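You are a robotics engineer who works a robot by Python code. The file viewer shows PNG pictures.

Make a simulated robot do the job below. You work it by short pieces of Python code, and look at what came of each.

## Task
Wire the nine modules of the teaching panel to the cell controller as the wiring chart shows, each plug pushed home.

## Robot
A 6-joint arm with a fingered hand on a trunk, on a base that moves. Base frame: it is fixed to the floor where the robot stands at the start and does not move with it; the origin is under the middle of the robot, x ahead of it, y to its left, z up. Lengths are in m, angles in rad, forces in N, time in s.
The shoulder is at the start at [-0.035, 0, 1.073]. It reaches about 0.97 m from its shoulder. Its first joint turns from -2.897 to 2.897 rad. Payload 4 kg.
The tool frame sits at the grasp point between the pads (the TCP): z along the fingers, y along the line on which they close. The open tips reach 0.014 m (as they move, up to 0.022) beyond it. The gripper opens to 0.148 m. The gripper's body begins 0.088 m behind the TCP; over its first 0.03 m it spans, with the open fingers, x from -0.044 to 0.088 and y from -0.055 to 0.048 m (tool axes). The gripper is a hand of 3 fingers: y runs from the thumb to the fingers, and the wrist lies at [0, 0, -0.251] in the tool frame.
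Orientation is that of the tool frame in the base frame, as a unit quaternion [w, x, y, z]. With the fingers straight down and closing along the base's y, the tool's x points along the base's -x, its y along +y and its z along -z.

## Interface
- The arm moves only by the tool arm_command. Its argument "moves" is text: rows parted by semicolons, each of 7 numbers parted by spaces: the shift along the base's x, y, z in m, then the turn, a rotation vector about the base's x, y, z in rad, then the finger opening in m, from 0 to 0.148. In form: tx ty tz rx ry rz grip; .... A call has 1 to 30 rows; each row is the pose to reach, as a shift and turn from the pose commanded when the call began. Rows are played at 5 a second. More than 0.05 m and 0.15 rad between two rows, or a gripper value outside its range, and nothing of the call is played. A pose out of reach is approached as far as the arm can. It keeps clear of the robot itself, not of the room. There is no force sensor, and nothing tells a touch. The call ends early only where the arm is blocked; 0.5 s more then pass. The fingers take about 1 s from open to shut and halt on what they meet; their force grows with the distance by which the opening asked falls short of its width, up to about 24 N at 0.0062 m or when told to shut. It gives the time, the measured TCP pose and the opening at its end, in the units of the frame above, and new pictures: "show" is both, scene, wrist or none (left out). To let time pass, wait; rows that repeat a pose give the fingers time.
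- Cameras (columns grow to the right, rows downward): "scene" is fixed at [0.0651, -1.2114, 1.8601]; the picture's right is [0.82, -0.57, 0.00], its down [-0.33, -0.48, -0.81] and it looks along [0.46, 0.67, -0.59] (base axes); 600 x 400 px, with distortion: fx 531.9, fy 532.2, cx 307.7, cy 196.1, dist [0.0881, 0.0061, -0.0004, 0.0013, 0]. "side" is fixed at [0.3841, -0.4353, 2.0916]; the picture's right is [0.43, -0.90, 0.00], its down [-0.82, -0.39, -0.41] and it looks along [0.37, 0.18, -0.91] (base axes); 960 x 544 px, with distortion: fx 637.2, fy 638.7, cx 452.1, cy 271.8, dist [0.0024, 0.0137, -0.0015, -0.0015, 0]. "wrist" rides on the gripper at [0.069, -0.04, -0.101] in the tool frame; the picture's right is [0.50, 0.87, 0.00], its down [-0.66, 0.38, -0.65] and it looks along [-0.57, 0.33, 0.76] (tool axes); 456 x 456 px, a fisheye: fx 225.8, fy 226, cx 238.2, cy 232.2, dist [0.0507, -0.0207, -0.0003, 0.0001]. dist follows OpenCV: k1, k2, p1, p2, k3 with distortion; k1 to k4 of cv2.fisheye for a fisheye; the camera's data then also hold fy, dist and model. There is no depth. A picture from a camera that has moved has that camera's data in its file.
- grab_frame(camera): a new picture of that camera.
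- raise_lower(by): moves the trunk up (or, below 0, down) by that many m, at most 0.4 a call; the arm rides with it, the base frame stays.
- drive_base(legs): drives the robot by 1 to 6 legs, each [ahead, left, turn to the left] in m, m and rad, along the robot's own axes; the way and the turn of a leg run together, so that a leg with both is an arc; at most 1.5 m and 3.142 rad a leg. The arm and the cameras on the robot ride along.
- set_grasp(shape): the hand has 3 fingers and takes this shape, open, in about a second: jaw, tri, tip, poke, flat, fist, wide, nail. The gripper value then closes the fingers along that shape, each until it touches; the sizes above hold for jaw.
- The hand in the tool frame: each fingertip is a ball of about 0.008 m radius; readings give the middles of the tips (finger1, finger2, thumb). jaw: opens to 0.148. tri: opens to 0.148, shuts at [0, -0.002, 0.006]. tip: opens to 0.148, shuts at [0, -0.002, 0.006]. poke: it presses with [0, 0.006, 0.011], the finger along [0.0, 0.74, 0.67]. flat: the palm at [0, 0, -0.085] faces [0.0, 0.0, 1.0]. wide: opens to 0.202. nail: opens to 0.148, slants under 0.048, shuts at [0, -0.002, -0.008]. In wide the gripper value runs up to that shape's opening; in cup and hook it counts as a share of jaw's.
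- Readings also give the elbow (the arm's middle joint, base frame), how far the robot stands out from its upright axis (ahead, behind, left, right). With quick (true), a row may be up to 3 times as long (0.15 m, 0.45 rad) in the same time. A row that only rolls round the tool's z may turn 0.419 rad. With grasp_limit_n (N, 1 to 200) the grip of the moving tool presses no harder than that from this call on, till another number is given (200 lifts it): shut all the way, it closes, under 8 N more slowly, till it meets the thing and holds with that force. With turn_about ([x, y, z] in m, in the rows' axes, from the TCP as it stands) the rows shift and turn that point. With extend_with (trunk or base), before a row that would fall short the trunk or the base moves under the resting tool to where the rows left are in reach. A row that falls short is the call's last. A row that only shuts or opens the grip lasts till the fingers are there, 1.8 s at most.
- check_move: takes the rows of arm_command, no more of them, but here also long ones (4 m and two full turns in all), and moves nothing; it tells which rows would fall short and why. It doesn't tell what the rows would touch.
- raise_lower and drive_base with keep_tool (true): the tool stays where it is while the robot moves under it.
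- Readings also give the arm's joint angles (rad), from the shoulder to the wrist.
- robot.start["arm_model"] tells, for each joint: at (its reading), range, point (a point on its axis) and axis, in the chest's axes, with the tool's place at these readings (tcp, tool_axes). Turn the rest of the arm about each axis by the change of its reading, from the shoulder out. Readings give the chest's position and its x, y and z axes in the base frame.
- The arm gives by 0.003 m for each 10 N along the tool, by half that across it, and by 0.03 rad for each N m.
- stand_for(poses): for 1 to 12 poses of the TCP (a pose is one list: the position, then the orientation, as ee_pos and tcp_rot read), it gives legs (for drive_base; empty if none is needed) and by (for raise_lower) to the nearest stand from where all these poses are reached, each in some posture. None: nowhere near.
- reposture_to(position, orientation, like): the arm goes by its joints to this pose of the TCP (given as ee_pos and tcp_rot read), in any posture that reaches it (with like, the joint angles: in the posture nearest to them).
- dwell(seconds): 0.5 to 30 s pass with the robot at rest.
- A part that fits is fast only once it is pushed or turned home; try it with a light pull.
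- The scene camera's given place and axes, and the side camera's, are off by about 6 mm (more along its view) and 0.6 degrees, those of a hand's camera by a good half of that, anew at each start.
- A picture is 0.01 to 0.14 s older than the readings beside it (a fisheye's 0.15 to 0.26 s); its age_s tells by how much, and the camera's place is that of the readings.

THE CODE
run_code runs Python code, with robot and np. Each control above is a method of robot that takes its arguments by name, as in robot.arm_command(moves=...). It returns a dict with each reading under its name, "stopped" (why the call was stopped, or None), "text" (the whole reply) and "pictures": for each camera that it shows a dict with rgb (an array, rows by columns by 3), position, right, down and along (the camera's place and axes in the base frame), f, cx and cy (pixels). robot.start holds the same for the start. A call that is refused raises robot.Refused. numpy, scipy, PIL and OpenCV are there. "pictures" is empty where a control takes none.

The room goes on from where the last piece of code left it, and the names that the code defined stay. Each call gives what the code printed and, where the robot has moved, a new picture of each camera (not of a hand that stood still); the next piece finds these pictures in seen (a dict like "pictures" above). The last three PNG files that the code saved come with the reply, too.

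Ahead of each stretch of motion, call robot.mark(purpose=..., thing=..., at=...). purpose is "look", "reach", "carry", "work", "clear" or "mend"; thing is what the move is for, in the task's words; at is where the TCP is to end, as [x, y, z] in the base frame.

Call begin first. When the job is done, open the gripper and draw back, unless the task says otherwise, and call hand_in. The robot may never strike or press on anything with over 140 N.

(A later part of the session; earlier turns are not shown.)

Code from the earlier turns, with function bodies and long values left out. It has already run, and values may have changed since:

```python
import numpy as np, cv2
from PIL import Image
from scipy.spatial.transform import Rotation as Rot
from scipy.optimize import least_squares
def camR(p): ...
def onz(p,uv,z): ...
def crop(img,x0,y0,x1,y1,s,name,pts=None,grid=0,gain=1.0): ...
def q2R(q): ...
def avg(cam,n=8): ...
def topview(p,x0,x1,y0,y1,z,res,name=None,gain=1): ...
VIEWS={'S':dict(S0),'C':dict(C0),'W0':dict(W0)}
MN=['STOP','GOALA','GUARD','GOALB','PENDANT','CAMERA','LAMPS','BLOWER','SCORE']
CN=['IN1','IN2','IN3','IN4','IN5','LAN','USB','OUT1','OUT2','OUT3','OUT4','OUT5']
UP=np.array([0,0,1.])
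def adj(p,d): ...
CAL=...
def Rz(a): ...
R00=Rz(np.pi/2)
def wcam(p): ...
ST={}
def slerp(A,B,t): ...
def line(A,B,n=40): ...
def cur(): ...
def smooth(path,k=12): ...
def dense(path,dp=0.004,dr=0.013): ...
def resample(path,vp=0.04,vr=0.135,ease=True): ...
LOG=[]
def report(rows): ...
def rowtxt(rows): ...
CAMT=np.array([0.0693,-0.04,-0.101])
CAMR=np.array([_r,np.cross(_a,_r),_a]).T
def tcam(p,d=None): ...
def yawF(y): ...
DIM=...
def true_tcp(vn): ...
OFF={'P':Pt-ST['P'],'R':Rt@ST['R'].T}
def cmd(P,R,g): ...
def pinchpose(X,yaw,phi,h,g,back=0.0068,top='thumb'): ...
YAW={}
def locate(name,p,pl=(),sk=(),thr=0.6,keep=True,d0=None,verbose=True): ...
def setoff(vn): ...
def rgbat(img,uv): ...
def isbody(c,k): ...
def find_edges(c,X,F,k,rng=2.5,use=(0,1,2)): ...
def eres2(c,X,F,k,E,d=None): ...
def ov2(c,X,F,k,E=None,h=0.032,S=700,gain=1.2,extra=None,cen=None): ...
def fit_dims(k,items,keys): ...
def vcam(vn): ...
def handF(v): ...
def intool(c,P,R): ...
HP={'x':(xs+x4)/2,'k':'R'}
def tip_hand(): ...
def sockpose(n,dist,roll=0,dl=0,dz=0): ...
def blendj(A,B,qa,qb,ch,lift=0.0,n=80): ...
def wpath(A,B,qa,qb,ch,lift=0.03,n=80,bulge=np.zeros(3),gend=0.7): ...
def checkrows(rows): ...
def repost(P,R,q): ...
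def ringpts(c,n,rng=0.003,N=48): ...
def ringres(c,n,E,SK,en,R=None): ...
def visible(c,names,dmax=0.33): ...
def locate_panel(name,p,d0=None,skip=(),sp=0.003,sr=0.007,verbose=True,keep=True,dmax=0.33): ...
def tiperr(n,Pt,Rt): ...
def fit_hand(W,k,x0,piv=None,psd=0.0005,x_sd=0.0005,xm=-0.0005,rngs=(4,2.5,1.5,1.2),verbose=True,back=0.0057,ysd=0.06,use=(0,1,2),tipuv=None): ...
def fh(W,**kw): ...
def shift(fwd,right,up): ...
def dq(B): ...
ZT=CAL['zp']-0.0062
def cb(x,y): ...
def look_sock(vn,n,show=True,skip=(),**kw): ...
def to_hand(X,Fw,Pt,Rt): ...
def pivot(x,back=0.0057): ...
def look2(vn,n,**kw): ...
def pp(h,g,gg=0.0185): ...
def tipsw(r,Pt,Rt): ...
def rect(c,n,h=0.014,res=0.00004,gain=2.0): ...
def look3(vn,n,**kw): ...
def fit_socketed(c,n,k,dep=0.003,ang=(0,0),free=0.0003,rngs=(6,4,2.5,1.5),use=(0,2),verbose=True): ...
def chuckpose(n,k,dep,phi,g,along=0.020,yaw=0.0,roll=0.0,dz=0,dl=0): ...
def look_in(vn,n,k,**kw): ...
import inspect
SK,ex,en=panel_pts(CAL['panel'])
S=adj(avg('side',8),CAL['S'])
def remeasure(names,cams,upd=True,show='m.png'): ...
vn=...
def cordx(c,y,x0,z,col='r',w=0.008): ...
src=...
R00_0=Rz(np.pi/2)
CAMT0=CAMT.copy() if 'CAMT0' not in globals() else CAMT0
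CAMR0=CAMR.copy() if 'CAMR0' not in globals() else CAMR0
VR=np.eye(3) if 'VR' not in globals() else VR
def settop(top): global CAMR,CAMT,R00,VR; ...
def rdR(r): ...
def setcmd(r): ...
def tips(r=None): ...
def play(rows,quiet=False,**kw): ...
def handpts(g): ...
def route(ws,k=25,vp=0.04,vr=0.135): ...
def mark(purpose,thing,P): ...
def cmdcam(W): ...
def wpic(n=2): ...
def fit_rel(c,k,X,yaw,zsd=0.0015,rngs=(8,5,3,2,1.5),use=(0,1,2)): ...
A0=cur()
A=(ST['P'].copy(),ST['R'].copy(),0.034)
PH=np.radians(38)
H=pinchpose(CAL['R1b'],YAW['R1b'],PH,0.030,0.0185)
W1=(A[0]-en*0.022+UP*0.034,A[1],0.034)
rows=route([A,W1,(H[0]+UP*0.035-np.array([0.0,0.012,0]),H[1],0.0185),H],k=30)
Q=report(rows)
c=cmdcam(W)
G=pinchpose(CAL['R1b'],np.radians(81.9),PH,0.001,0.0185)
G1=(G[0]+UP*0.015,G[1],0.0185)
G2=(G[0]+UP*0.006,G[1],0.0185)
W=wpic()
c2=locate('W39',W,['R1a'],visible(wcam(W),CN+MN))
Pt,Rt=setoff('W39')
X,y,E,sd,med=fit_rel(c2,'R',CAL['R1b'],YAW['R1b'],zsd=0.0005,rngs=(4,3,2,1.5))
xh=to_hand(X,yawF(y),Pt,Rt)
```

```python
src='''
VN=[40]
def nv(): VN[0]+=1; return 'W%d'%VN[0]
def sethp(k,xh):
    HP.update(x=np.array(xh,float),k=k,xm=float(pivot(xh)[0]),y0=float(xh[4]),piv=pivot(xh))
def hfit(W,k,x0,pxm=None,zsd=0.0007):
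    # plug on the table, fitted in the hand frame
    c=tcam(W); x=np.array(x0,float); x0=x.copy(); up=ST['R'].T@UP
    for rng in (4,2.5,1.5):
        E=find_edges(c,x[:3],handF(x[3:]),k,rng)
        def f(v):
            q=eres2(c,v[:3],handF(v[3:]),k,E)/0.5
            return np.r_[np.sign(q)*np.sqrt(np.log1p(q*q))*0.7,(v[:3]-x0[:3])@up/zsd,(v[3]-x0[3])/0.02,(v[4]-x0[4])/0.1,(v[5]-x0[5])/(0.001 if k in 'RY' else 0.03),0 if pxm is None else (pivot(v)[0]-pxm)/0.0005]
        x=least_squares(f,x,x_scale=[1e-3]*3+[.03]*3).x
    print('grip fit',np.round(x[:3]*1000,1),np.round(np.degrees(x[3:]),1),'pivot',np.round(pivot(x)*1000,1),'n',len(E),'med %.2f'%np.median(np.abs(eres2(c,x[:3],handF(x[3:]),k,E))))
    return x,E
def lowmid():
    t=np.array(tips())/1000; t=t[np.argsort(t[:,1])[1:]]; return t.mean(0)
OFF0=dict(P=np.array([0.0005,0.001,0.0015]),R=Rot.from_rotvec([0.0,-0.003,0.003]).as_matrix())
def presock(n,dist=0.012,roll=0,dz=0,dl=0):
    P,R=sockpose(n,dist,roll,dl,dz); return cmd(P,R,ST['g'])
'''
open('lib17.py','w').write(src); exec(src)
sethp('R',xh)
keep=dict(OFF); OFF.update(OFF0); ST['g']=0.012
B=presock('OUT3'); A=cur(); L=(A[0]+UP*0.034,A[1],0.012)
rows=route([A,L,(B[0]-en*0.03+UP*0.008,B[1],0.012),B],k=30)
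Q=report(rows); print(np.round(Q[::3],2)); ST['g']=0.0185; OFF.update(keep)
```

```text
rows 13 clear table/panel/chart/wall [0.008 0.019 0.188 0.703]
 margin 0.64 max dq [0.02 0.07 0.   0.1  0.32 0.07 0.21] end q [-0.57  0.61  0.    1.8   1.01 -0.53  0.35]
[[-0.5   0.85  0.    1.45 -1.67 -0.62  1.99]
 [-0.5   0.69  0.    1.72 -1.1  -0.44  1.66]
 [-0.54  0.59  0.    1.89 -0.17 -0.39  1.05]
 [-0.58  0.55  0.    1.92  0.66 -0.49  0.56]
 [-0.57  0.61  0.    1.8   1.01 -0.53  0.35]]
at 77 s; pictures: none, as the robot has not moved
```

```python
mark('carry','red lead for SCORE - OUT 3',B[0])
r=play([(ST['P'],ST['R'],0.012)],grasp_limit_n=13)
W=wpic(1); x,E=hfit(W,'R',xh,pxm=lowmid()[0]); sethp('R',x)
OFF.update(OFF0); B=presock('OUT3'); A=cur(); L=(A[0]+UP*0.034,A[1],0.012)
rows=route([A,L,(B[0]-en*0.03+UP*0.008,B[1],0.012),B],k=30)
r=play(rows); robot.grab_frame(camera='wrist')
e=look3(nv(),'OUT3')
```

```text
t 77.5 err [0.3 0.6 4.3] [10.  5.  7.] gap 0.018 tips [[-0.3, -6.4, 1.5], [12.3, 3.3, 4.3], [-10.3, 6.0, 3.4]] q [-0.5, 0.88, 0.0, 1.43, -1.66, -0.64, 1.97]
grip fit [1.5 4.5 9.1] [36.7  5.2 -0.7] pivot [2.  7.9 4.6] n 73 med 0.20
t 80.8 err [ 2.1 -0.1  0.6] [ 5. -2.  2.] gap 0.0158 tips [[-0.4, -4.7, 0.9], [12.8, 5.9, 4.5], [-10.9, 6.1, 5.3]] q [-0.59, 0.62, 0.0, 1.78, 1.1, -0.57, 0.32]
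true-cmd mm [0.7 1.3 1.3] mrad [6.6 0.2 3.2]
centre [ 1.5  7.3 12.5] pitch/yaw/roll [43.5  5.2 -0.7] sd [0.1 0.2 0.3 0.9 0.3 0.1] pinch [ 2.  11.2  8.4] tip [-0.6 -8.6 29.3] n [29, 0, 35] med 0.23
tip: gap 10.88 right -0.35 up -1.84 mm | axis right 0.1 up 6.6 roll -0.2 deg
at 81 s; pictures: scene, wrist, side, a.png
```

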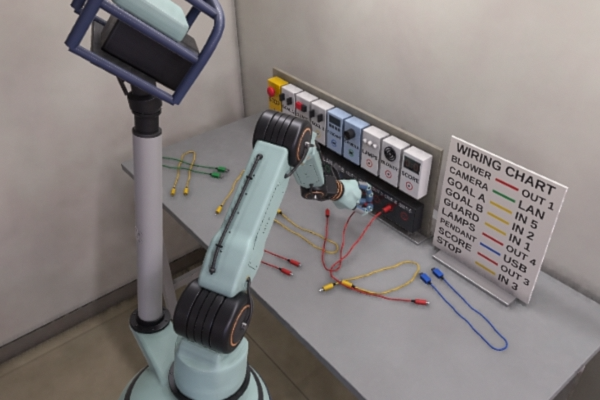

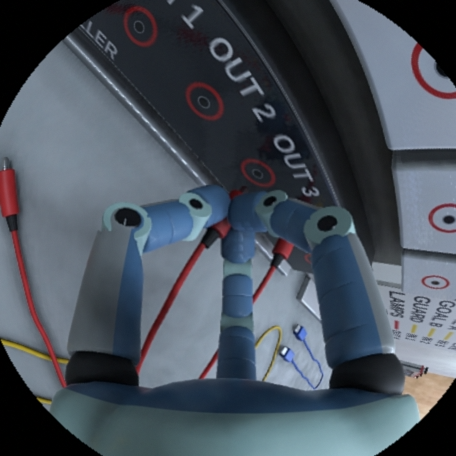

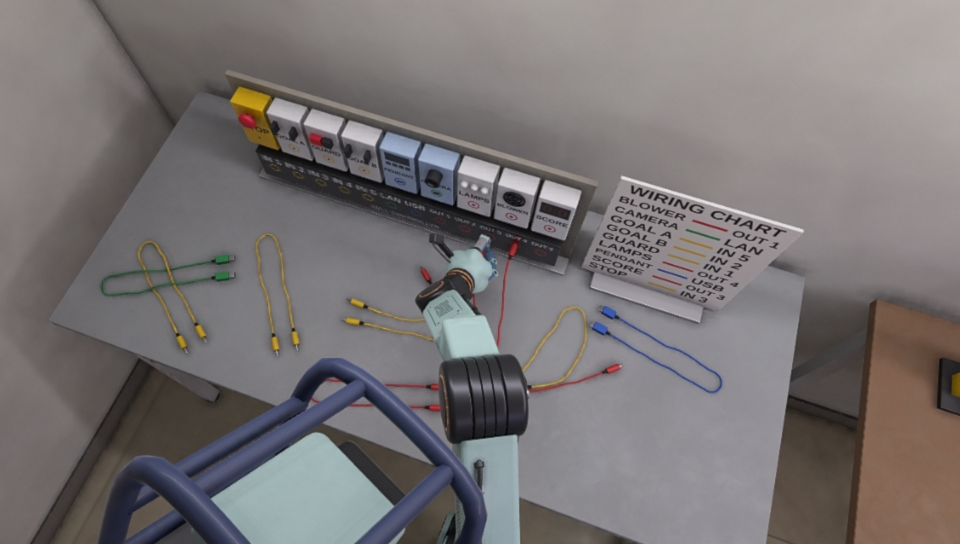

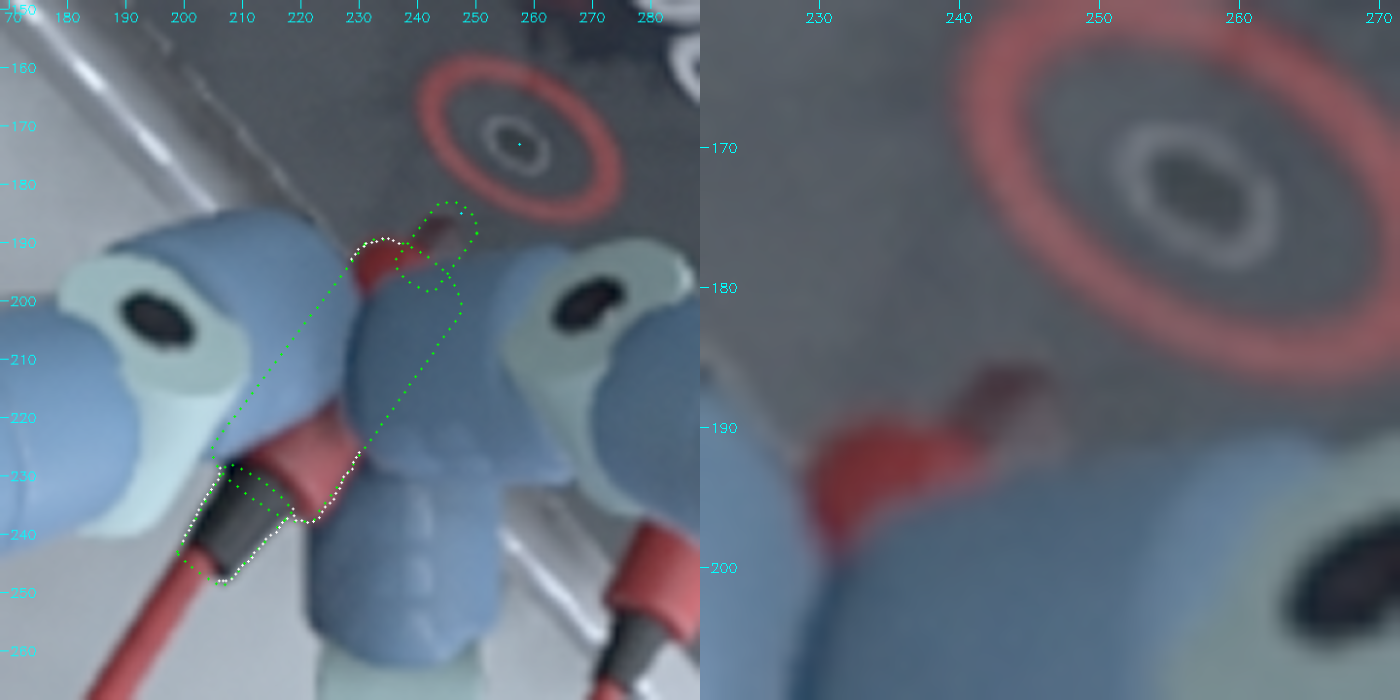

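```python
W=VIEWS['W41']; x0=HP['x'].copy(); Pt,Rt=true_tcp('W41')
for kw in (dict(xm=0.001,x_sd=0.0002,ysd=0.3,y0=0.05),dict(xm=0.001,x_sd=0.002,ysd=0.3,y0=0.05),dict(xm=0.001,x_sd=0.0002,ysd=0.005,y0=0.03)):
    HP['x']=x0.copy(); fh(W,use=(0,2),rngs=(2,1.5),**kw); tiperr('OUT3',Pt,Rt)
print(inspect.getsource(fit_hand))
```

```text
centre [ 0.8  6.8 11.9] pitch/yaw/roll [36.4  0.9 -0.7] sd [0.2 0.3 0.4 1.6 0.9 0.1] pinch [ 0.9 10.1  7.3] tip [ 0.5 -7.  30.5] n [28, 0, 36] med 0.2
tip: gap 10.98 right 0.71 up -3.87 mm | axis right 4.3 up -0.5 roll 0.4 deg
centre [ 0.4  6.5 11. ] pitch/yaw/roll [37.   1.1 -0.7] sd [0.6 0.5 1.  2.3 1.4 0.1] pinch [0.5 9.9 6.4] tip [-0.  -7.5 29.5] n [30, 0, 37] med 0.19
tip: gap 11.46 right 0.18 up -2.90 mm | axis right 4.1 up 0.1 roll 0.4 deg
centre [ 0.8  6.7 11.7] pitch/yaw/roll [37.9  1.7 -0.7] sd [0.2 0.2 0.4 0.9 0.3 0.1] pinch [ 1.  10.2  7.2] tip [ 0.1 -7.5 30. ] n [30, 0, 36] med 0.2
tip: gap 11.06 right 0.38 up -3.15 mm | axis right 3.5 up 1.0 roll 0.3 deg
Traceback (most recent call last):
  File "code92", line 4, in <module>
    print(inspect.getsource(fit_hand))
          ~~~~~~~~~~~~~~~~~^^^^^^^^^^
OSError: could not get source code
at 81 s; pictures: none, as the robot has not moved
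```

```python
HP['x']=x0.copy(); fh(W,use=(0,2),rngs=(2,1.5),xm=0.0008,x_sd=0.0004,ysd=0.02,y0=0.025); HP['xm']=0.0008; HP['y0']=0.022
B=presock('OUT3',0.0025,dz=0.0005); mark('carry','red lead for SCORE - OUT 3',B[0])
r=play(line(cur(),B,3)[1:]); robot.grab_frame(camera='wrist')
e=look3(nv(),'OUT3',x_sd=0.0003,ysd=0.02)
```

```text
centre [ 0.6  6.6 11.4] pitch/yaw/roll [36.7  1.  -0.7] sd [0.3 0.3 0.5 1.5 0.8 0.1] pinch [ 0.7 10.   6.9] tip [ 0.2 -7.3 30. ] n [29, 0, 34] med 0.18
t 81.8 err [2.2 1.3 1.8] [4. 4. 2.] gap 0.0154 tips [[0.8, -7.4, 2.1], [12.5, 7.4, 5.3], [-10.9, 6.1, 5.3]] q [-0.56, 0.61, 0.0, 1.77, 1.01, -0.5, 0.33]
true-cmd mm [0.3 1.8 1.3] mrad [ 3.8  2.1 -6.7]
centre [ 0.4  7.2 11.8] pitch/yaw/roll [37.2  2.3 -0.7] sd [0.3 0.2 0.4 1.3 0.7 0.1] pinch [ 0.6 10.7  7.3] tip [-0.5 -6.8 30.3] n [37, 0, 37] med 0.18
tip: gap 2.94 right -0.95 up -0.11 mm | axis right -0.7 up 0.3 roll -0.2 deg
at 82 s; pictures: scene, wrist, side, a.png
```

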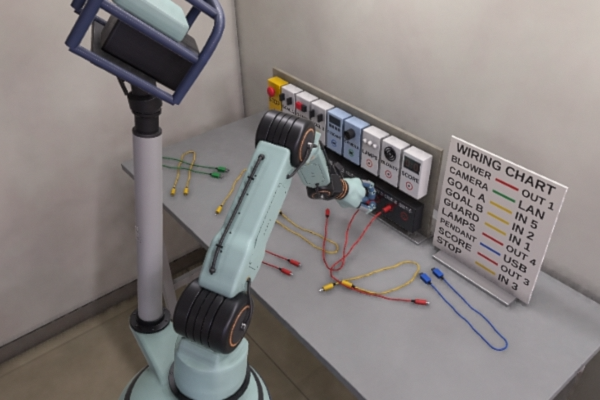

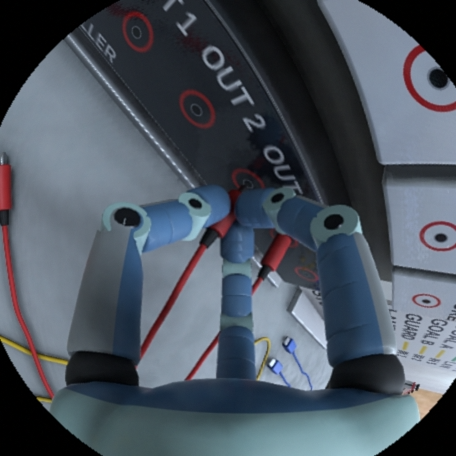

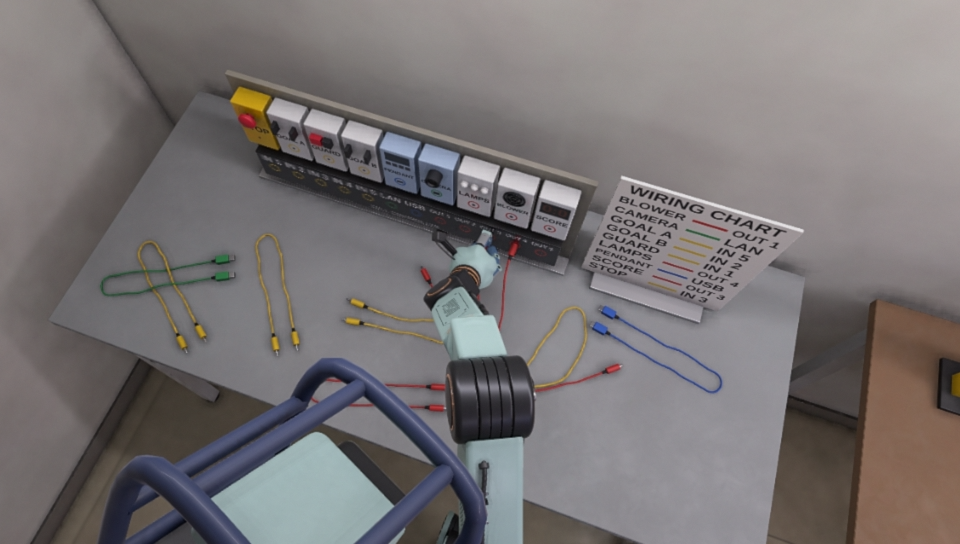

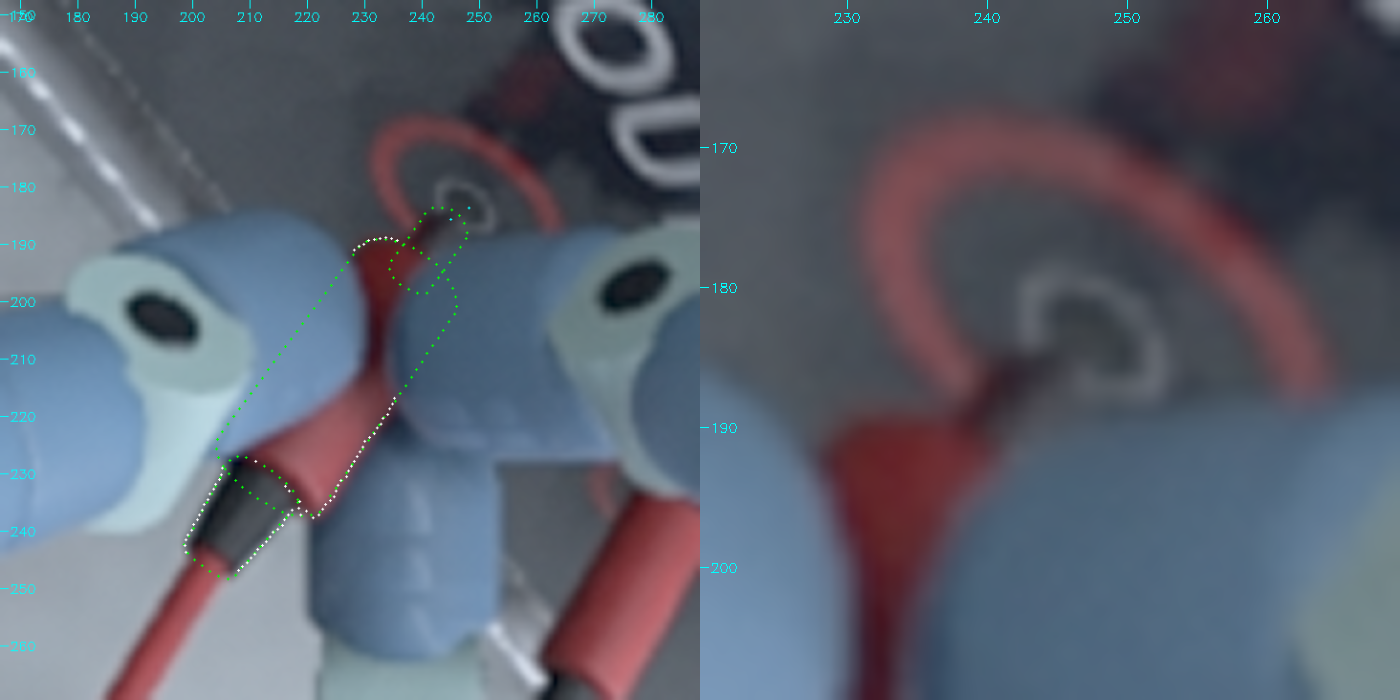

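```python
rows=[shift(0.0015,0.0008,0.0005),shift(0.005,0.0008,0.0005),shift(0.009,0.0008,0.0005),shift(0.012,0.0008,0.0005)]
mark('work','red plug into OUT 3',rows[-1][0])
r=play(rows); robot.grab_frame(camera='wrist')
vn=nv(); e=look3(vn,'OUT3',x_sd=0.0003,ysd=0.03); _=fit_socketed(vcam(vn),'OUT3','R',dep=-e[0],rngs=(3,2,1.5))
```

```text
t 83.1 err [0.9 2.1 2.5] [4. 4. 2.] gap 0.0129 tips [[0.2, -7.9, 2.7], [7.1, 3.7, 2.0], [-8.3, 5.2, 4.1]] q [-0.55, 0.63, 0.0, 1.73, 1.03, -0.48, 0.29]
true-cmd mm [0.1 3.  1.6] mrad [4.6 2.1 0.8]
Traceback (most recent call last):
  File "code94", line 4, in <module>
    vn=nv(); e=look3(vn,'OUT3',x_sd=0.0003,ysd=0.03); _=fit_socketed(vcam(vn),'OUT3','R',dep=-e[0],rngs=(3,2,1.5))
               ~~~~~^^^^^^^^^^^^^^^^^^^^^^^^^^^^^^^^
  File "code65", line 4, in look3
    return look_sock(vn,n,xm=HP['xm'],y0=HP['y0'],**kw)
  File "code47", line 10, in look_sock
    kw.setdefault('ysd',0.3); kw.setdefault('use',(0,2)); xx=fh(W,**kw); e=tiperr(n,Pt,Rt); t_,F_=tip_hand(); SK,ex,en=panel_pts(CAL['panel'])
                                                             ~~^^^^^^^^
  File "code39", line 3, in fh
    x,E,_=fit_hand(W,HP['k'],HP['x'],**kw); HP['x']=x; HP['E']=E; return x
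          ~~~~~~~~^^^^^^^^^^^^^^^^^^^^^^^^
numpy.linalg.LinAlgError: Singular matrix
at 83 s; pictures: scene, wrist, side
```

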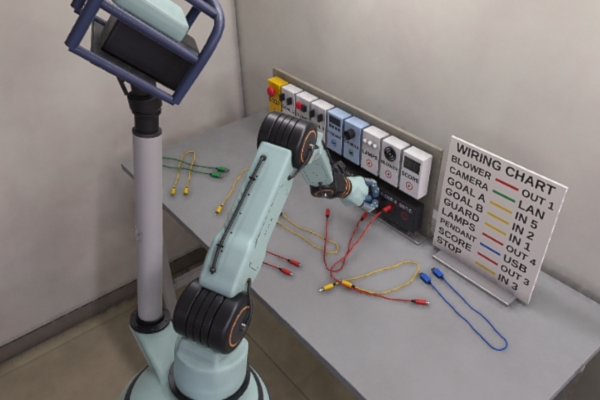

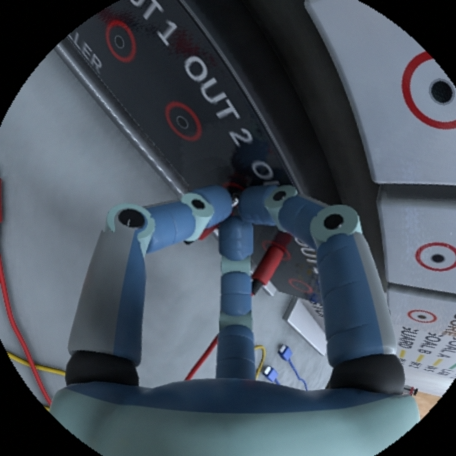

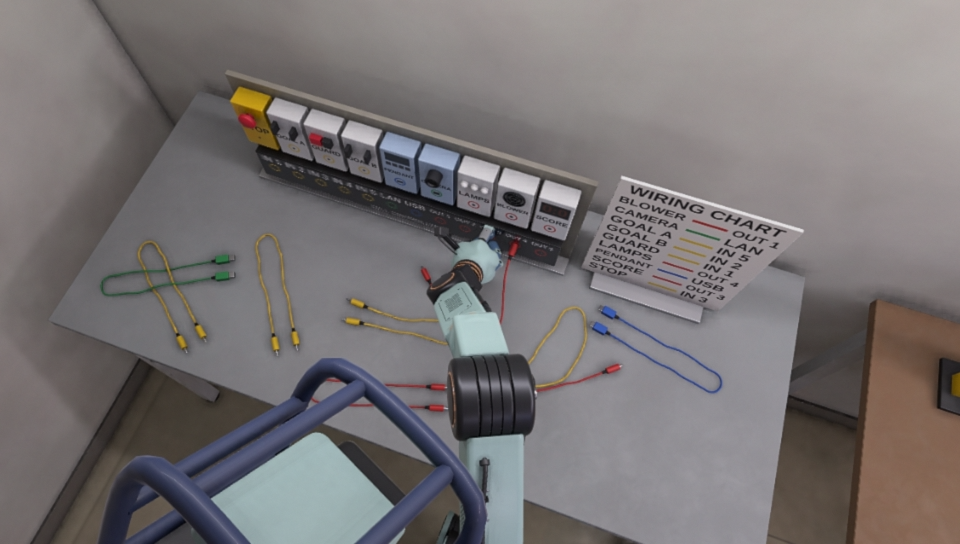

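```python
W=wpic(3); C=adj(avg('scene',6),CAL['C']); S=adj(avg('side',6),CAL['S'])
Image.fromarray(np.hstack([crop(W['rgb'],150,150,310,310,4,None,gain=1.6,grid=20),crop(C['rgb'],330,175,410,255,8,None,gain=1.4,grid=10)])).save('a.png')
crop(S['rgb'],410,215,540,330,7,'s.png',gain=1.4,grid=10);
```

```text
at 84 s; pictures: a.png, s.png
```

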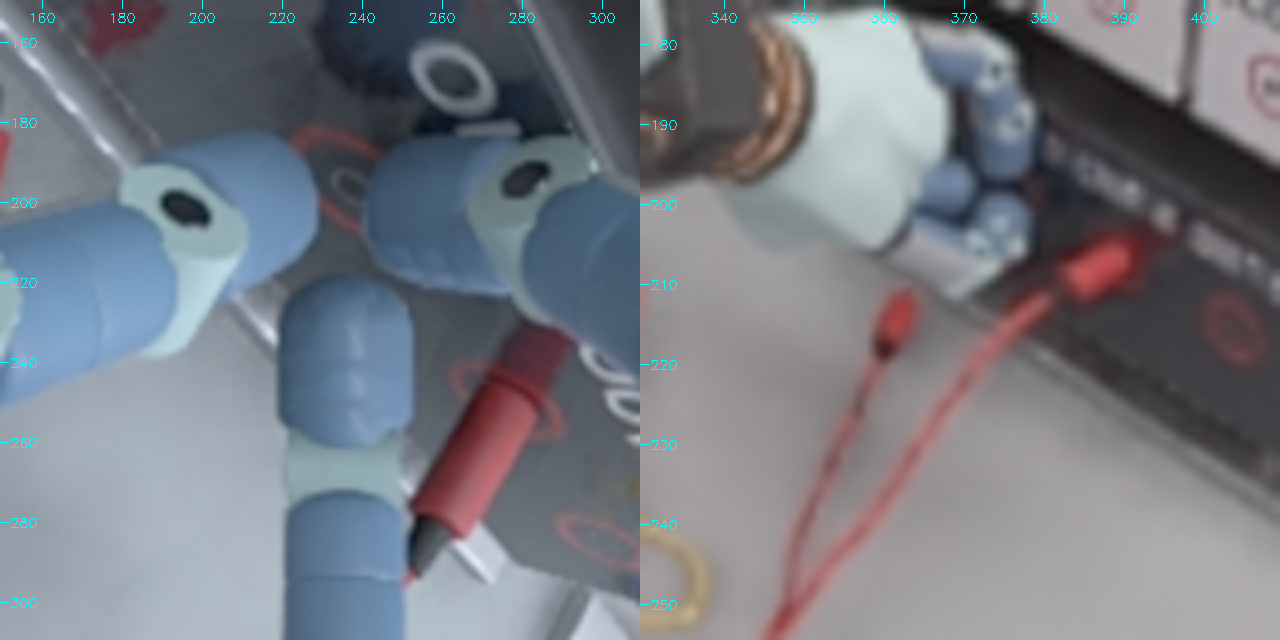

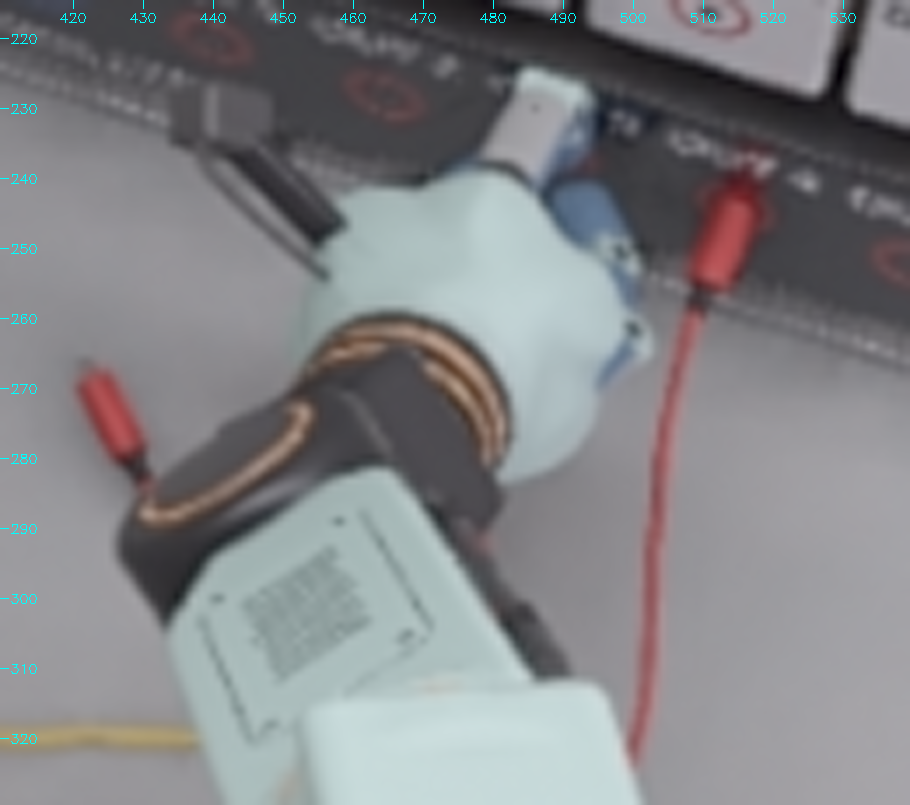

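```python
settop('thumb'); DIM['R']['pl']=0.0090
LP=np.array([l[0] for l in LOG])
for vn in ['W%d'%i for i in range(22,35)]:
    if vn not in VIEWS: continue
    c=vcam(vn); Pt,Rt=true_tcp(vn); p=VIEWS[vn]
    t=tcam(p,np.zeros(6)); Rr=camR(p)@camR(t).T; Pr=p['position']-Rr@t['position']
    try:
        X,F,E,v=fit_socketed(c,'OUT4','R',dep=0.002,verbose=False,free=0.001); xh=to_hand(X,F,Pt,Rt)
        print(vn,'true',np.round(Pt,4),'read',np.round(Pr,4),'dep %.1f'%(v[0]*1e3),'ang',np.round(np.degrees(v[1:3]),1),'off',np.round(v[3:]*1e3,1),'pivot',np.round(pivot(xh)*1e3,1),len(E))
    except Exception as e: print(vn,e)
for i in range(21,34): print(i,np.round(LOG[i][0],4),np.round((np.array(LOG[i][3]['ee_pos'])-LOG[i][0])*1e3,1),LOG[i][3]['finger_gap'],(np.array(LOG[i][3]['fingertips'])*1e3).round(1).tolist())
ims=[crop(VIEWS[v]['rgb'],200,165,280,245,4,None,gain=1.6) for v in ['W%d'%i for i in range(22,34)] if v in VIEWS]
while len(ims)%4: ims.append(ims[-1]*0)
Image.fromarray(np.vstack([np.hstack(ims[i:i+4]) for i in range(0,len(ims),4)])).save('a.png')
settop('f1')
```

```text
W22 true [ 0.9445 -0.3188  0.8335] read [ 0.9449 -0.317   0.8336] dep -1.0 ang [-1.   0.4] off [ 0. -0.] pivot [-15.4 -51.9 -32. ] 6
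W23 true [ 0.9364 -0.3021  0.9003] read [ 0.9382 -0.3017  0.9009] dep -2.0 ang [-1.6  4.2] off [-0.4  0.8] pivot [ 0.5 -0.3 12.5] 23
W24 true [ 0.946  -0.3017  0.903 ] read [ 0.9478 -0.2997  0.9043] dep -0.8 ang [ 1.3 -0.3] off [ 0. -0.] pivot [-0.8  5.9  6.5] 59
W25 true [ 0.9485 -0.301   0.9026] read [ 0.9484 -0.2998  0.904 ] dep 1.3 ang [3.2 1.9] off [ 0.4 -0. ] pivot [-0.8  6.6  6.6] 64
W26 true [ 0.9496 -0.3003  0.9033] read [ 0.9504 -0.2999  0.9034] dep 2.2 ang [ 3.8 -0.5] off [0.3 0.3] pivot [-0.6  6.3  5.9] 68
W27 true [ 0.9517 -0.3003  0.9018] read [ 0.953  -0.2986  0.9025] dep 3.3 ang [3.9 3. ] off [0.4 0.1] pivot [-0.6  7.   5.4] 71
W28 true [ 0.9524 -0.3006  0.9021] read [ 0.9543 -0.2984  0.904 ] dep 3.7 ang [2.6 2.9] off [ 0.2 -0.2] pivot [-0.5  7.7  5.4] 69
W29 true [ 0.9513 -0.3015  0.9029] read [ 0.9531 -0.3004  0.9027] dep 4.2 ang [2.5 3.5] off [0.4 0.2] pivot [-1.2  7.1  7.1] 61
W30 true [ 0.9536 -0.3006  0.9025] read [ 0.9564 -0.2992  0.9021] dep 3.9 ang [1.4 5.3] off [ 0.4 -0. ] pivot [0.  9.1 5.4] 81
W31 true [ 0.954  -0.3009  0.9008] read [ 0.9558 -0.2998  0.901 ] dep 3.6 ang [0.3 3.9] off [0.4 0.2] pivot [0.3 7.7 3.4] 99
W32 true [ 0.9454 -0.3012  0.8939] read [ 0.946  -0.3012  0.895 ] dep 1.3 ang [0.4 5.1] off [1.6 1.3] pivot [ 1.6 -0.3  4.4] 82
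W33 true [ 0.9458 -0.3018  0.8944] read [ 0.9469 -0.2998  0.8961] dep 4.6 ang [1.2 2.8] off [0.3 0.1] pivot [-0.7 -0.4  7.2] 29
W34 true [ 0.9494 -0.3009  0.8959] read [ 0.9514 -0.2985  0.8958] dep 7.6 ang [3.8 1.7] off [ 0.1 -0. ] pivot [-1.3  0.8  6.8] 43
21 [ 0.9441 -0.3205  0.8296] [0.1 3.  2.8] 0.0155 [[11.0, 2.1, 3.6], [-11.6, 1.4, 2.7], [0.2, -9.1, 3.7]]
22 [ 0.9362 -0.3036  0.8986] [0.4 0.7 1.2] 0.0152 [[11.5, 2.9, 3.2], [-12.6, 3.5, 4.2], [0.2, -9.1, 3.7]]
23 [ 0.9452 -0.3031  0.9009] [1.8 1.3 1.2] 0.0144 [[11.5, 2.9, 3.2], [-12.6, 3.5, 4.2], [-0.4, -7.3, 3.0]]
24 [ 0.9496 -0.3024  0.9004] [-0.   1.3  2.5] 0.0145 [[10.9, 3.6, 3.9], [-11.8, 4.0, 4.1], [-0.1, -8.5, 2.3]]
25 [ 0.9521 -0.3022  0.9009] [-0.8  3.3  1.9] 0.0148 [[9.9, 3.8, 3.7], [-11.5, 3.6, 3.5], [-0.1, -7.3, 1.9]]
26 [ 0.9551 -0.3022  0.8994] [-3.   2.5  3.3] 0.0148 [[9.9, 3.8, 3.7], [-12.3, 3.7, 3.2], [-0.6, -5.8, 0.5]]
27 [ 0.9577 -0.3022  0.8992] [-3.6  2.1  3.1] 0.014 [[11.2, 5.0, 4.1], [-11.8, 4.9, 3.3], [0.2, -5.9, 2.0]]
28 [ 0.9482 -0.3032  0.9   ] [3.9 2.4 2.7] 0.0132 [[9.6, 2.6, 3.7], [-12.7, 3.5, 4.4], [-0.3, -7.5, 2.8]]
29 [ 0.9572 -0.3023  0.9002] [-1.7  0.6  1.4] 0.0146 [[11.1, 3.3, 3.3], [-11.2, 5.0, 3.9], [0.0, -5.4, 2.0]]
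30 [ 0.9532 -0.3027  0.8992] [1.6 2.  0.7] 0.023 [[13.0, 5.7, 4.3], [-15.4, 6.2, 3.6], [0.2, -11.0, 2.3]]
31 [ 0.9453 -0.3031  0.8924] [1.8 1.9 3.1] 0.0353 [[21.9, 13.3, 5.8], [-22.0, 11.2, 5.9], [0.4, -26.2, 5.4]]
32 [ 0.9453 -0.3031  0.8924] [1.5 1.5 1.9] 0.0182 [[9.8, 5.3, 2.7], [-9.8, 5.2, 2.9], [1.0, -12.4, 2.2]]
33 [ 0.9542 -0.3022  0.8944] [-1.7  2.1  0.5] 0.0184 [[10.0, 5.3, 3.5], [-10.2, 6.1, 3.2], [0.3, -11.3, 3.2]]
at 84 s; pictures: a.png
```

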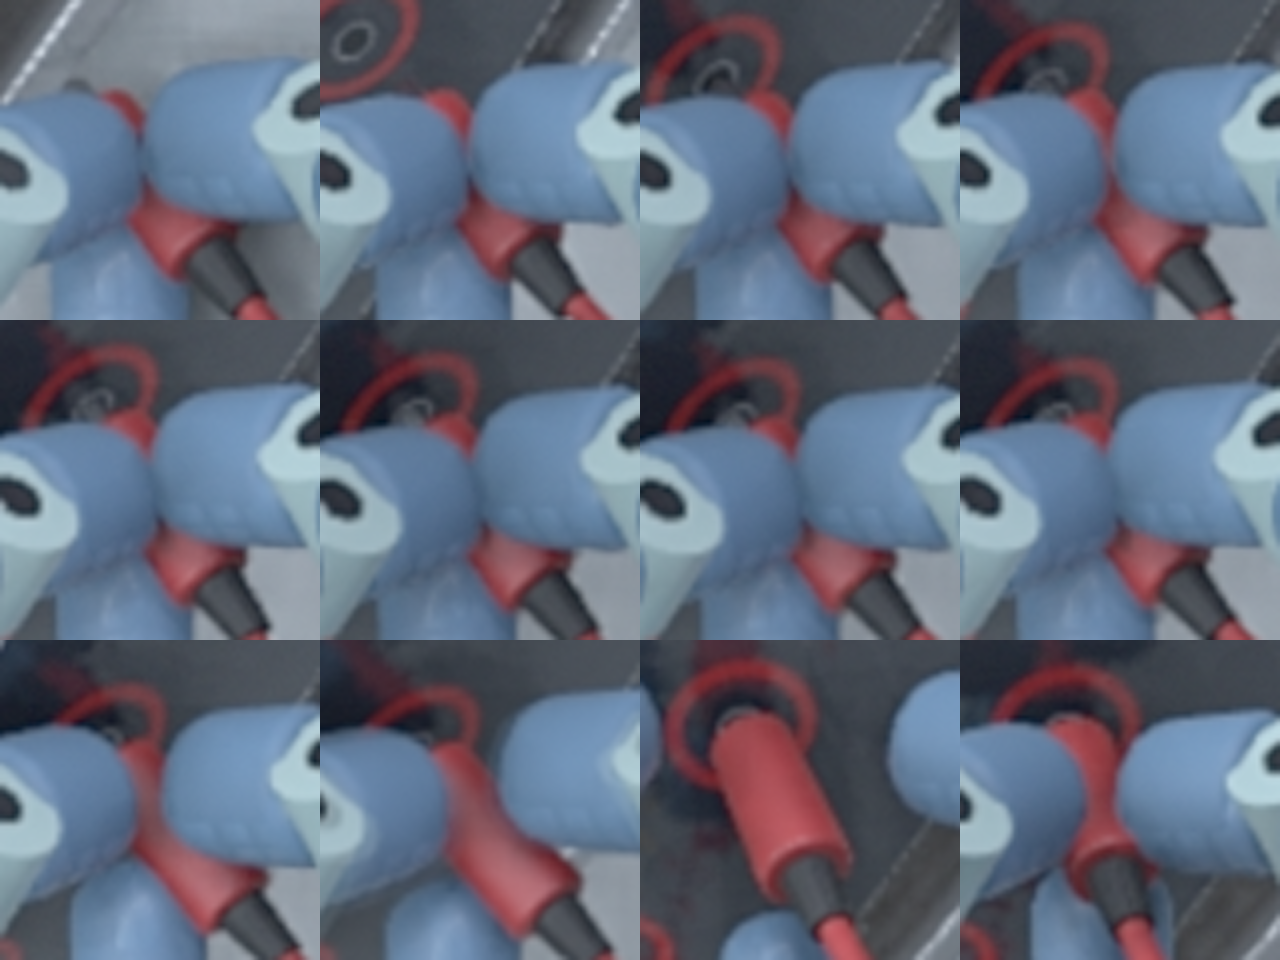

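```python
for i in list(range(0,22))+list(range(37,len(LOG))):
    r=LOG[i][3]; t=np.array(r['fingertips'])*1e3
    print(i,r['time'],'ask',round(LOG[i][2],4),'gap',r['finger_gap'],'r',np.round(np.hypot(t[:,0],t[:,1]),1),'az',np.round(np.degrees(np.arctan2(t[:,1],t[:,0]))),'z',t[:,2].round(1))
r=robot.grab_frame(camera='wrist'); print(r['text'])
```

```text
0 11.5 ask 0.03 gap 0.0305 r [23.8 21.3 23. ] az [ 31. 149. -90.] z [6.2 6.  5.5]
1 13.2 ask 0.026 gap 0.0244 r [19.7 20.6 21.2] az [ 31. 152. -91.] z [6.  6.3 6.5]
2 14.6 ask 0.012 gap 0.0165 r [10.3 10.5  4.5] az [   7.  166. -103.] z [ 2.6  2.9 -0.1]
3 15.8 ask 0.012 gap 0.0165 r [ 9.7 10.5  4.5] az [   9.  166. -103.] z [ 3.1  2.9 -0.1]
4 18.1 ask 0.012 gap 0.0164 r [ 9.7 11.7  4.1] az [  9. 169. -94.] z [ 3.1  2.5 -0.5]
5 20.4 ask 0.012 gap 0.0158 r [ 9.7 11.9  4.1] az [  9. 169. -94.] z [ 3.1  2.4 -0.5]
6 22.0 ask 0.012 gap 0.0159 r [9.7 9.5 5.5] az [  9. 173. -92.] z [3.1 3.1 0.9]
7 22.9 ask 0.012 gap 0.0132 r [9.6 9.5 3.4] az [  6. 173. -83.] z [ 3.2  3.1 -0.3]
8 25.7 ask 0.03 gap 0.0273 r [23.3 21.6 22.8] az [ 29. 150. -92.] z [5.8 7.  5. ]
9 27.1 ask 0.024 gap 0.0245 r [18.9 19.4 20. ] az [ 29. 152. -88.] z [5.3 4.5 5.9]
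10 32.4 ask 0.008 gap 0.0202 r [14.8 14.  13.1] az [ 30. 153. -88.] z [4.3 4.3 3.7]
11 34.9 ask 0.008 gap 0.0202 r [14.8 14.  13.1] az [ 30. 153. -88.] z [4.3 4.3 3.7]
12 35.9 ask 0.008 gap 0.0202 r [14.8 14.  13.1] az [ 30. 153. -88.] z [4.3 4.3 3.7]
13 39.2 ask 0.008 gap 0.0191 r [10.4 10.1 11.9] az [ 24. 147. -87.] z [2.5 2.4 3.6]
14 41.8 ask 0.09 gap 0.0885 r [51.9 51.5 51.9] az [ 31. 149. -90.] z [6.2 5.5 5.6]
15 44.6 ask 0.024 gap 0.0451 r [23.  22.9 32.6] az [ 31. 150. -89.] z [-8.1 -8.2 -4.3]
16 45.8 ask 0.06 gap 0.0553 r [37.9 38.5 38.2] az [ 30. 151. -89.] z [-1.4 -1.2 -1.2]
17 49.3 ask 0.022 gap 0.0265 r [14.6 13.6 17.7] az [ 29. 154. -90.] z [3.  2.8 4.5]
18 51.7 ask 0.0185 gap 0.0169 r [16.1 15.2 16. ] az [ 30. 145. -91.] z [5.4 5.8 6.2]
19 52.7 ask 0.0185 gap 0.0178 r [16.5 17.  16.8] az [ 26. 155. -92.] z [5.5 5.4 5.9]
20 53.3 ask 0.0185 gap 0.0178 r [14.5 16.5 16.8] az [ 19. 163. -92.] z [4.8 4.4 5.9]
21 54.1 ask 0.012 gap 0.0155 r [11.2 11.7  9.1] az [ 11. 173. -89.] z [3.6 2.7 3.7]
37 70.0 ask 0.034 gap 0.0344 r [24.1 24.5 24. ] az [ 32. 150. -92.] z [5.6 5.8 6.1]
38 75.5 ask 0.0185 gap 0.0197 r [18.2 18.  17.9] az [ 30. 147. -91.] z [6.3 6.7 5.9]
39 76.6 ask 0.0185 gap 0.0192 r [18.2 15.1 13.7] az [ 30. 144. -90.] z [6.3 4.3 4.2]
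40 77.5 ask 0.012 gap 0.018 r [ 6.4 12.7 11.9] az [ 27. 135. -90.] z [1.5 4.3 3.4]
41 80.8 ask 0.012 gap 0.0158 r [ 4.7 14.1 12.5] az [ 25. 145. -89.] z [0.9 4.5 5.3]
42 81.8 ask 0.012 gap 0.0154 r [ 7.4 14.5 12.5] az [ 36. 151. -89.] z [2.1 5.3 5.3]
43 83.1 ask 0.012 gap 0.0129 r [7.9 8.  9.8] az [ 31. 147. -92.] z [2.7 2.  4.1]
taken
at 84 s; pictures: none, as the robot has not moved
```

```python
X=onz(C,[361.5,214.5],CAL['zp'])[0]; Xb=onz(C,[358,222.5],CAL['zp'])[0]; y=np.arctan2(*(X-Xb)[1::-1]); print(X,np.degrees(y))
CAL['R1b']=X; YAW['R1b']=y
X=onz(S,[426,273.5],CAL['zp'])[0]; Xb=onz(S,[429.5,281.5],CAL['zp'])[0]; CAL['R1a']=X; YAW['R1a']=np.arctan2(*(X-Xb)[1::-1])
remeasure(['R1a'],[S,C],show=None); remeasure(['R1b','R1a'],[C],upd=False); remeasure(['R1b'],[C],show=None)
print('dist to panel',-(CAL['R1b']-SK['IN1'])@en)
a=topview(C,0.55,1.0,-0.65,0.0,0.824,0.0006,'t.png',gain=1.2)
```

```text
[ 0.9421 -0.2153  0.8271] 36.273974578367636
R1a [ 0.8599 -0.1447  0.8271] yaw 51.4 moved mm [-1.9  0.3] deg 3.1 n [56, 15] med 0.14
R1b [ 0.9388 -0.2172  0.8271] yaw 36.0 moved mm [-3.3 -2. ] deg -0.3 n [17] med 0.09
R1a [ 0.8588 -0.1472  0.8271] yaw 51.8 moved mm [-1.1 -2.5] deg 0.4 n [17] med 0.09
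R1b [ 0.9388 -0.2172  0.8271] yaw 36.0 moved mm [-3.3 -2. ] deg -0.3 n [17] med 0.09
dist to panel 0.029899720071949448
at 84 s; pictures: m.png, t.png
```

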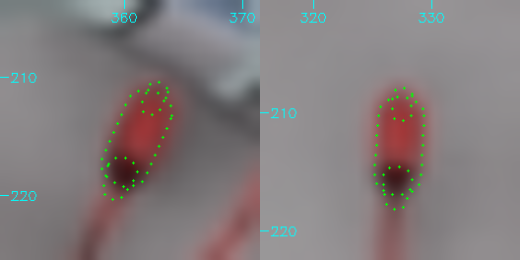

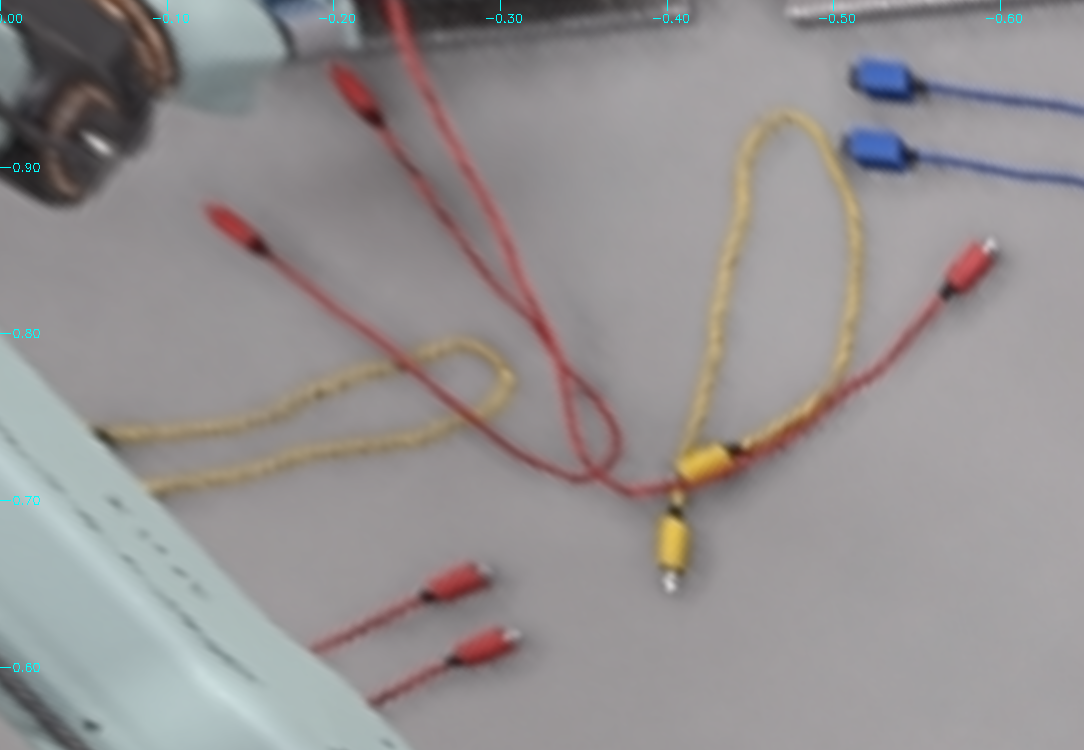

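```python
CAL['R1b']=np.array([0.940,-0.215,CAL['zp']]); YAW['R1b']=np.radians(34)
OFF['P']=np.array([0.0005,0.001,0.002]); OFF['R']=np.eye(3)
G0=0.0205
def hover(n,g=G0,phi=PH,back=0.022,h=0.030): return pinchpose(CAL[n],YAW[n],phi,h,g,back=0.0068+back)
H=hover('R1b'); A=cur(); A=(A[0],A[1],0.024)
rows=route([A,(A[0]-en*0.03-UP*0.005,slerp(A[1],H[1],0.35),0.024),H],k=20); Q=report(rows)
mark('mend','red lead for SCORE - OUT 3',H[0]); r=play(rows,grasp_limit_n=200)
def look_table(n,others=(),show=True,zsd=0.0015,use_sk=True):
    W=wpic(); vn=nv(); k=n[0]; c0=wcam(W); sk=visible(c0,CN+MN) if use_sk else []
    if len(sk)>=3: c,_=locate_panel(vn,W,verbose=False,keep=False); setoff(vn); zs=0.0006
    elif len(others)>0 or sk: c=locate(vn,W,others,sk,keep=False); setoff(vn); zs=0.001
    else: c=cmdcam(W); zs=zsd; VIEWS[vn]=dict(W); CAL[vn]=np.zeros(6)
    X,y,E,sd,med=fit_rel(c,k,np.r_[CAL[n][:2],CAL['zp']+DZ.get(k,0)],YAW[n],zsd=zs)
    print(vn,n,'sk',len(sk),'shift',np.round((X-CAL[n])*1000,1),'yaw %.1f'%np.degrees(y),'sd',np.round(sd*1000,1),'med %.2f'%med,len(E))
    OFF['P']=OFF['P']-UP*(X[2]-CAL['zp']-DZ.get(k,0)); CAL[n]=np.r_[X[:2],CAL['zp']+DZ.get(k,0)]; YAW[n]=y
    if show: Image.fromarray(ov2(c,X,yawF(y),k,E,S=600,h=0.04,gain=1.5)).save('a.png')
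    return X,y
DZ={}
look_table('R1b');
```

```text
rows 6 clear table/panel/chart/wall [0.021 0.003 0.176 0.831]
 margin 0.67 max dq [0.04 0.03 0.   0.08 0.32 0.02 0.2 ] end q [-0.4   0.65  0.    1.87 -0.28 -0.44  1.12]
t 85.3 err [1.8 1.6 1.6] [ 7.  2. -2.] gap 0.0203 tips [[-0.7, -18.0, 5.4], [15.4, 9.1, 6.0], [-16.6, 9.0, 6.3]] q [-0.4, 0.65, 0.0, 1.86, -0.29, -0.43, 1.14]
true-cmd mm [0.9 1.6 3.2] mrad [ 8.5 -2.4 -3.9]
W44 R1b sk 5 shift [ 0.1 -0.9  0.2] yaw 36.8 sd [0.6 0.1 0.6 8.3] med 0.15 82
at 85 s; pictures: scene, wrist, side, a.png
```

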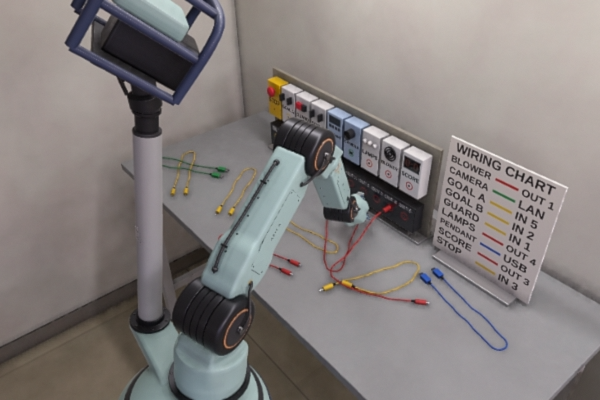

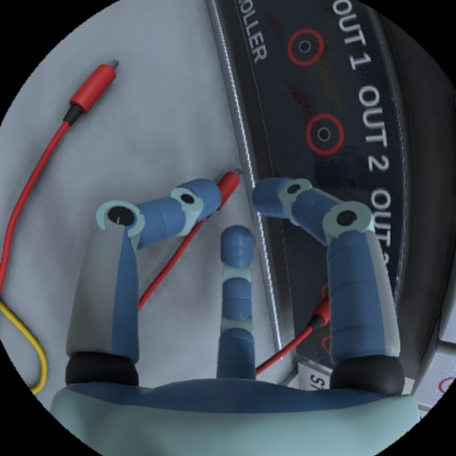

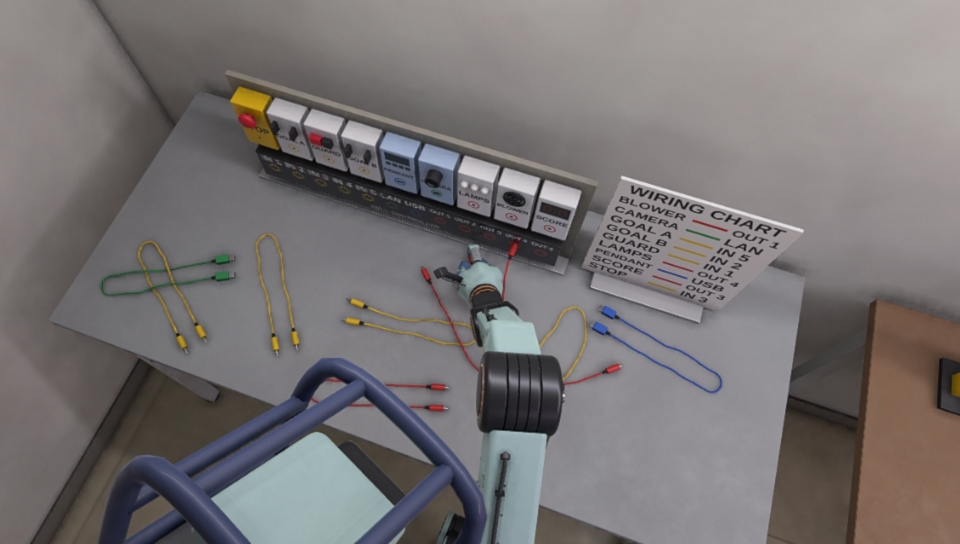

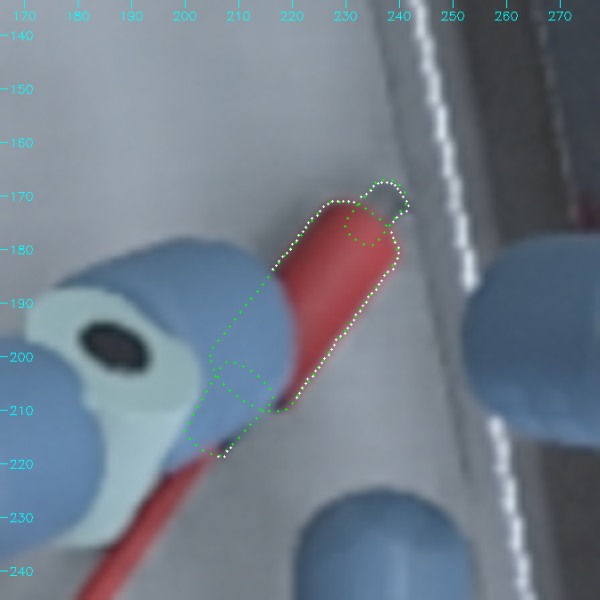

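```python
def descend(n,g=G0,phi=PH,h=0.0025,back=0.0068,yaw=None):
    G=pinchpose(CAL[n],YAW[n] if yaw is None else yaw,phi,h,g,back=back)
    a=np.array([np.cos(YAW[n]),np.sin(YAW[n]),0])
    return [(G[0]+UP*0.021-a*0.006,G[1],g),(G[0]+UP*0.013,G[1],g),(G[0]+UP*0.005,G[1],g),G]
def look_down(n,show=True):
    W=wpic(); k=n[0]; c=cmdcam(W); Pt,Rt=ST['P']+OFF['P'],OFF['R']@ST['R']
    m=lowmid(); Rt=rdR(ST['r']); a=np.array([np.cos(YAW[n]),np.sin(YAW[n]),0])
    X0=Pt+Rt@m+a*0.0068-UP*(0.008-(CAL['zp']-ZT)-DZ.get(k,0)); x0=to_hand(X0,yawF(YAW[n]),Pt,Rt)
    x,E=hfit(W,k,x0,zsd=0.0007); F=handF(x[3:]); d=m-x[:3]
    print('tips mid rel. plug: along %.1f left %.1f above %.1f'%tuple(F.T@d*1000))
    if show: Image.fromarray(ov2(tcam(W),x[:3],F,k,E,S=600,h=0.04,gain=1.5)).save('a.png')
    return x
rows=descend('R1b'); mark('mend','red lead for SCORE - OUT 3',rows[-1][0]); r=play(rows)
xh=look_down('R1b')
```

```text
t 86.5 err [1.  2.9 6.6] [11. -7.  1.] gap 0.0208 tips [[-0.7, -18.0, 5.4], [16.1, 7.0, 5.9], [-12.9, 7.8, 5.5]] q [-0.39, 0.74, 0.0, 1.76, -0.42, -0.43, 1.22]
grip fit [ 1.2  5.8 11.2] [37.2 -0.8  0. ] pivot [1.2 9.3 6.7] n 125 med 0.17
tips mid rel. plug: along -5.3 left -0.4 above 2.1
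at 86 s; pictures: scene, wrist, side, a.png
```

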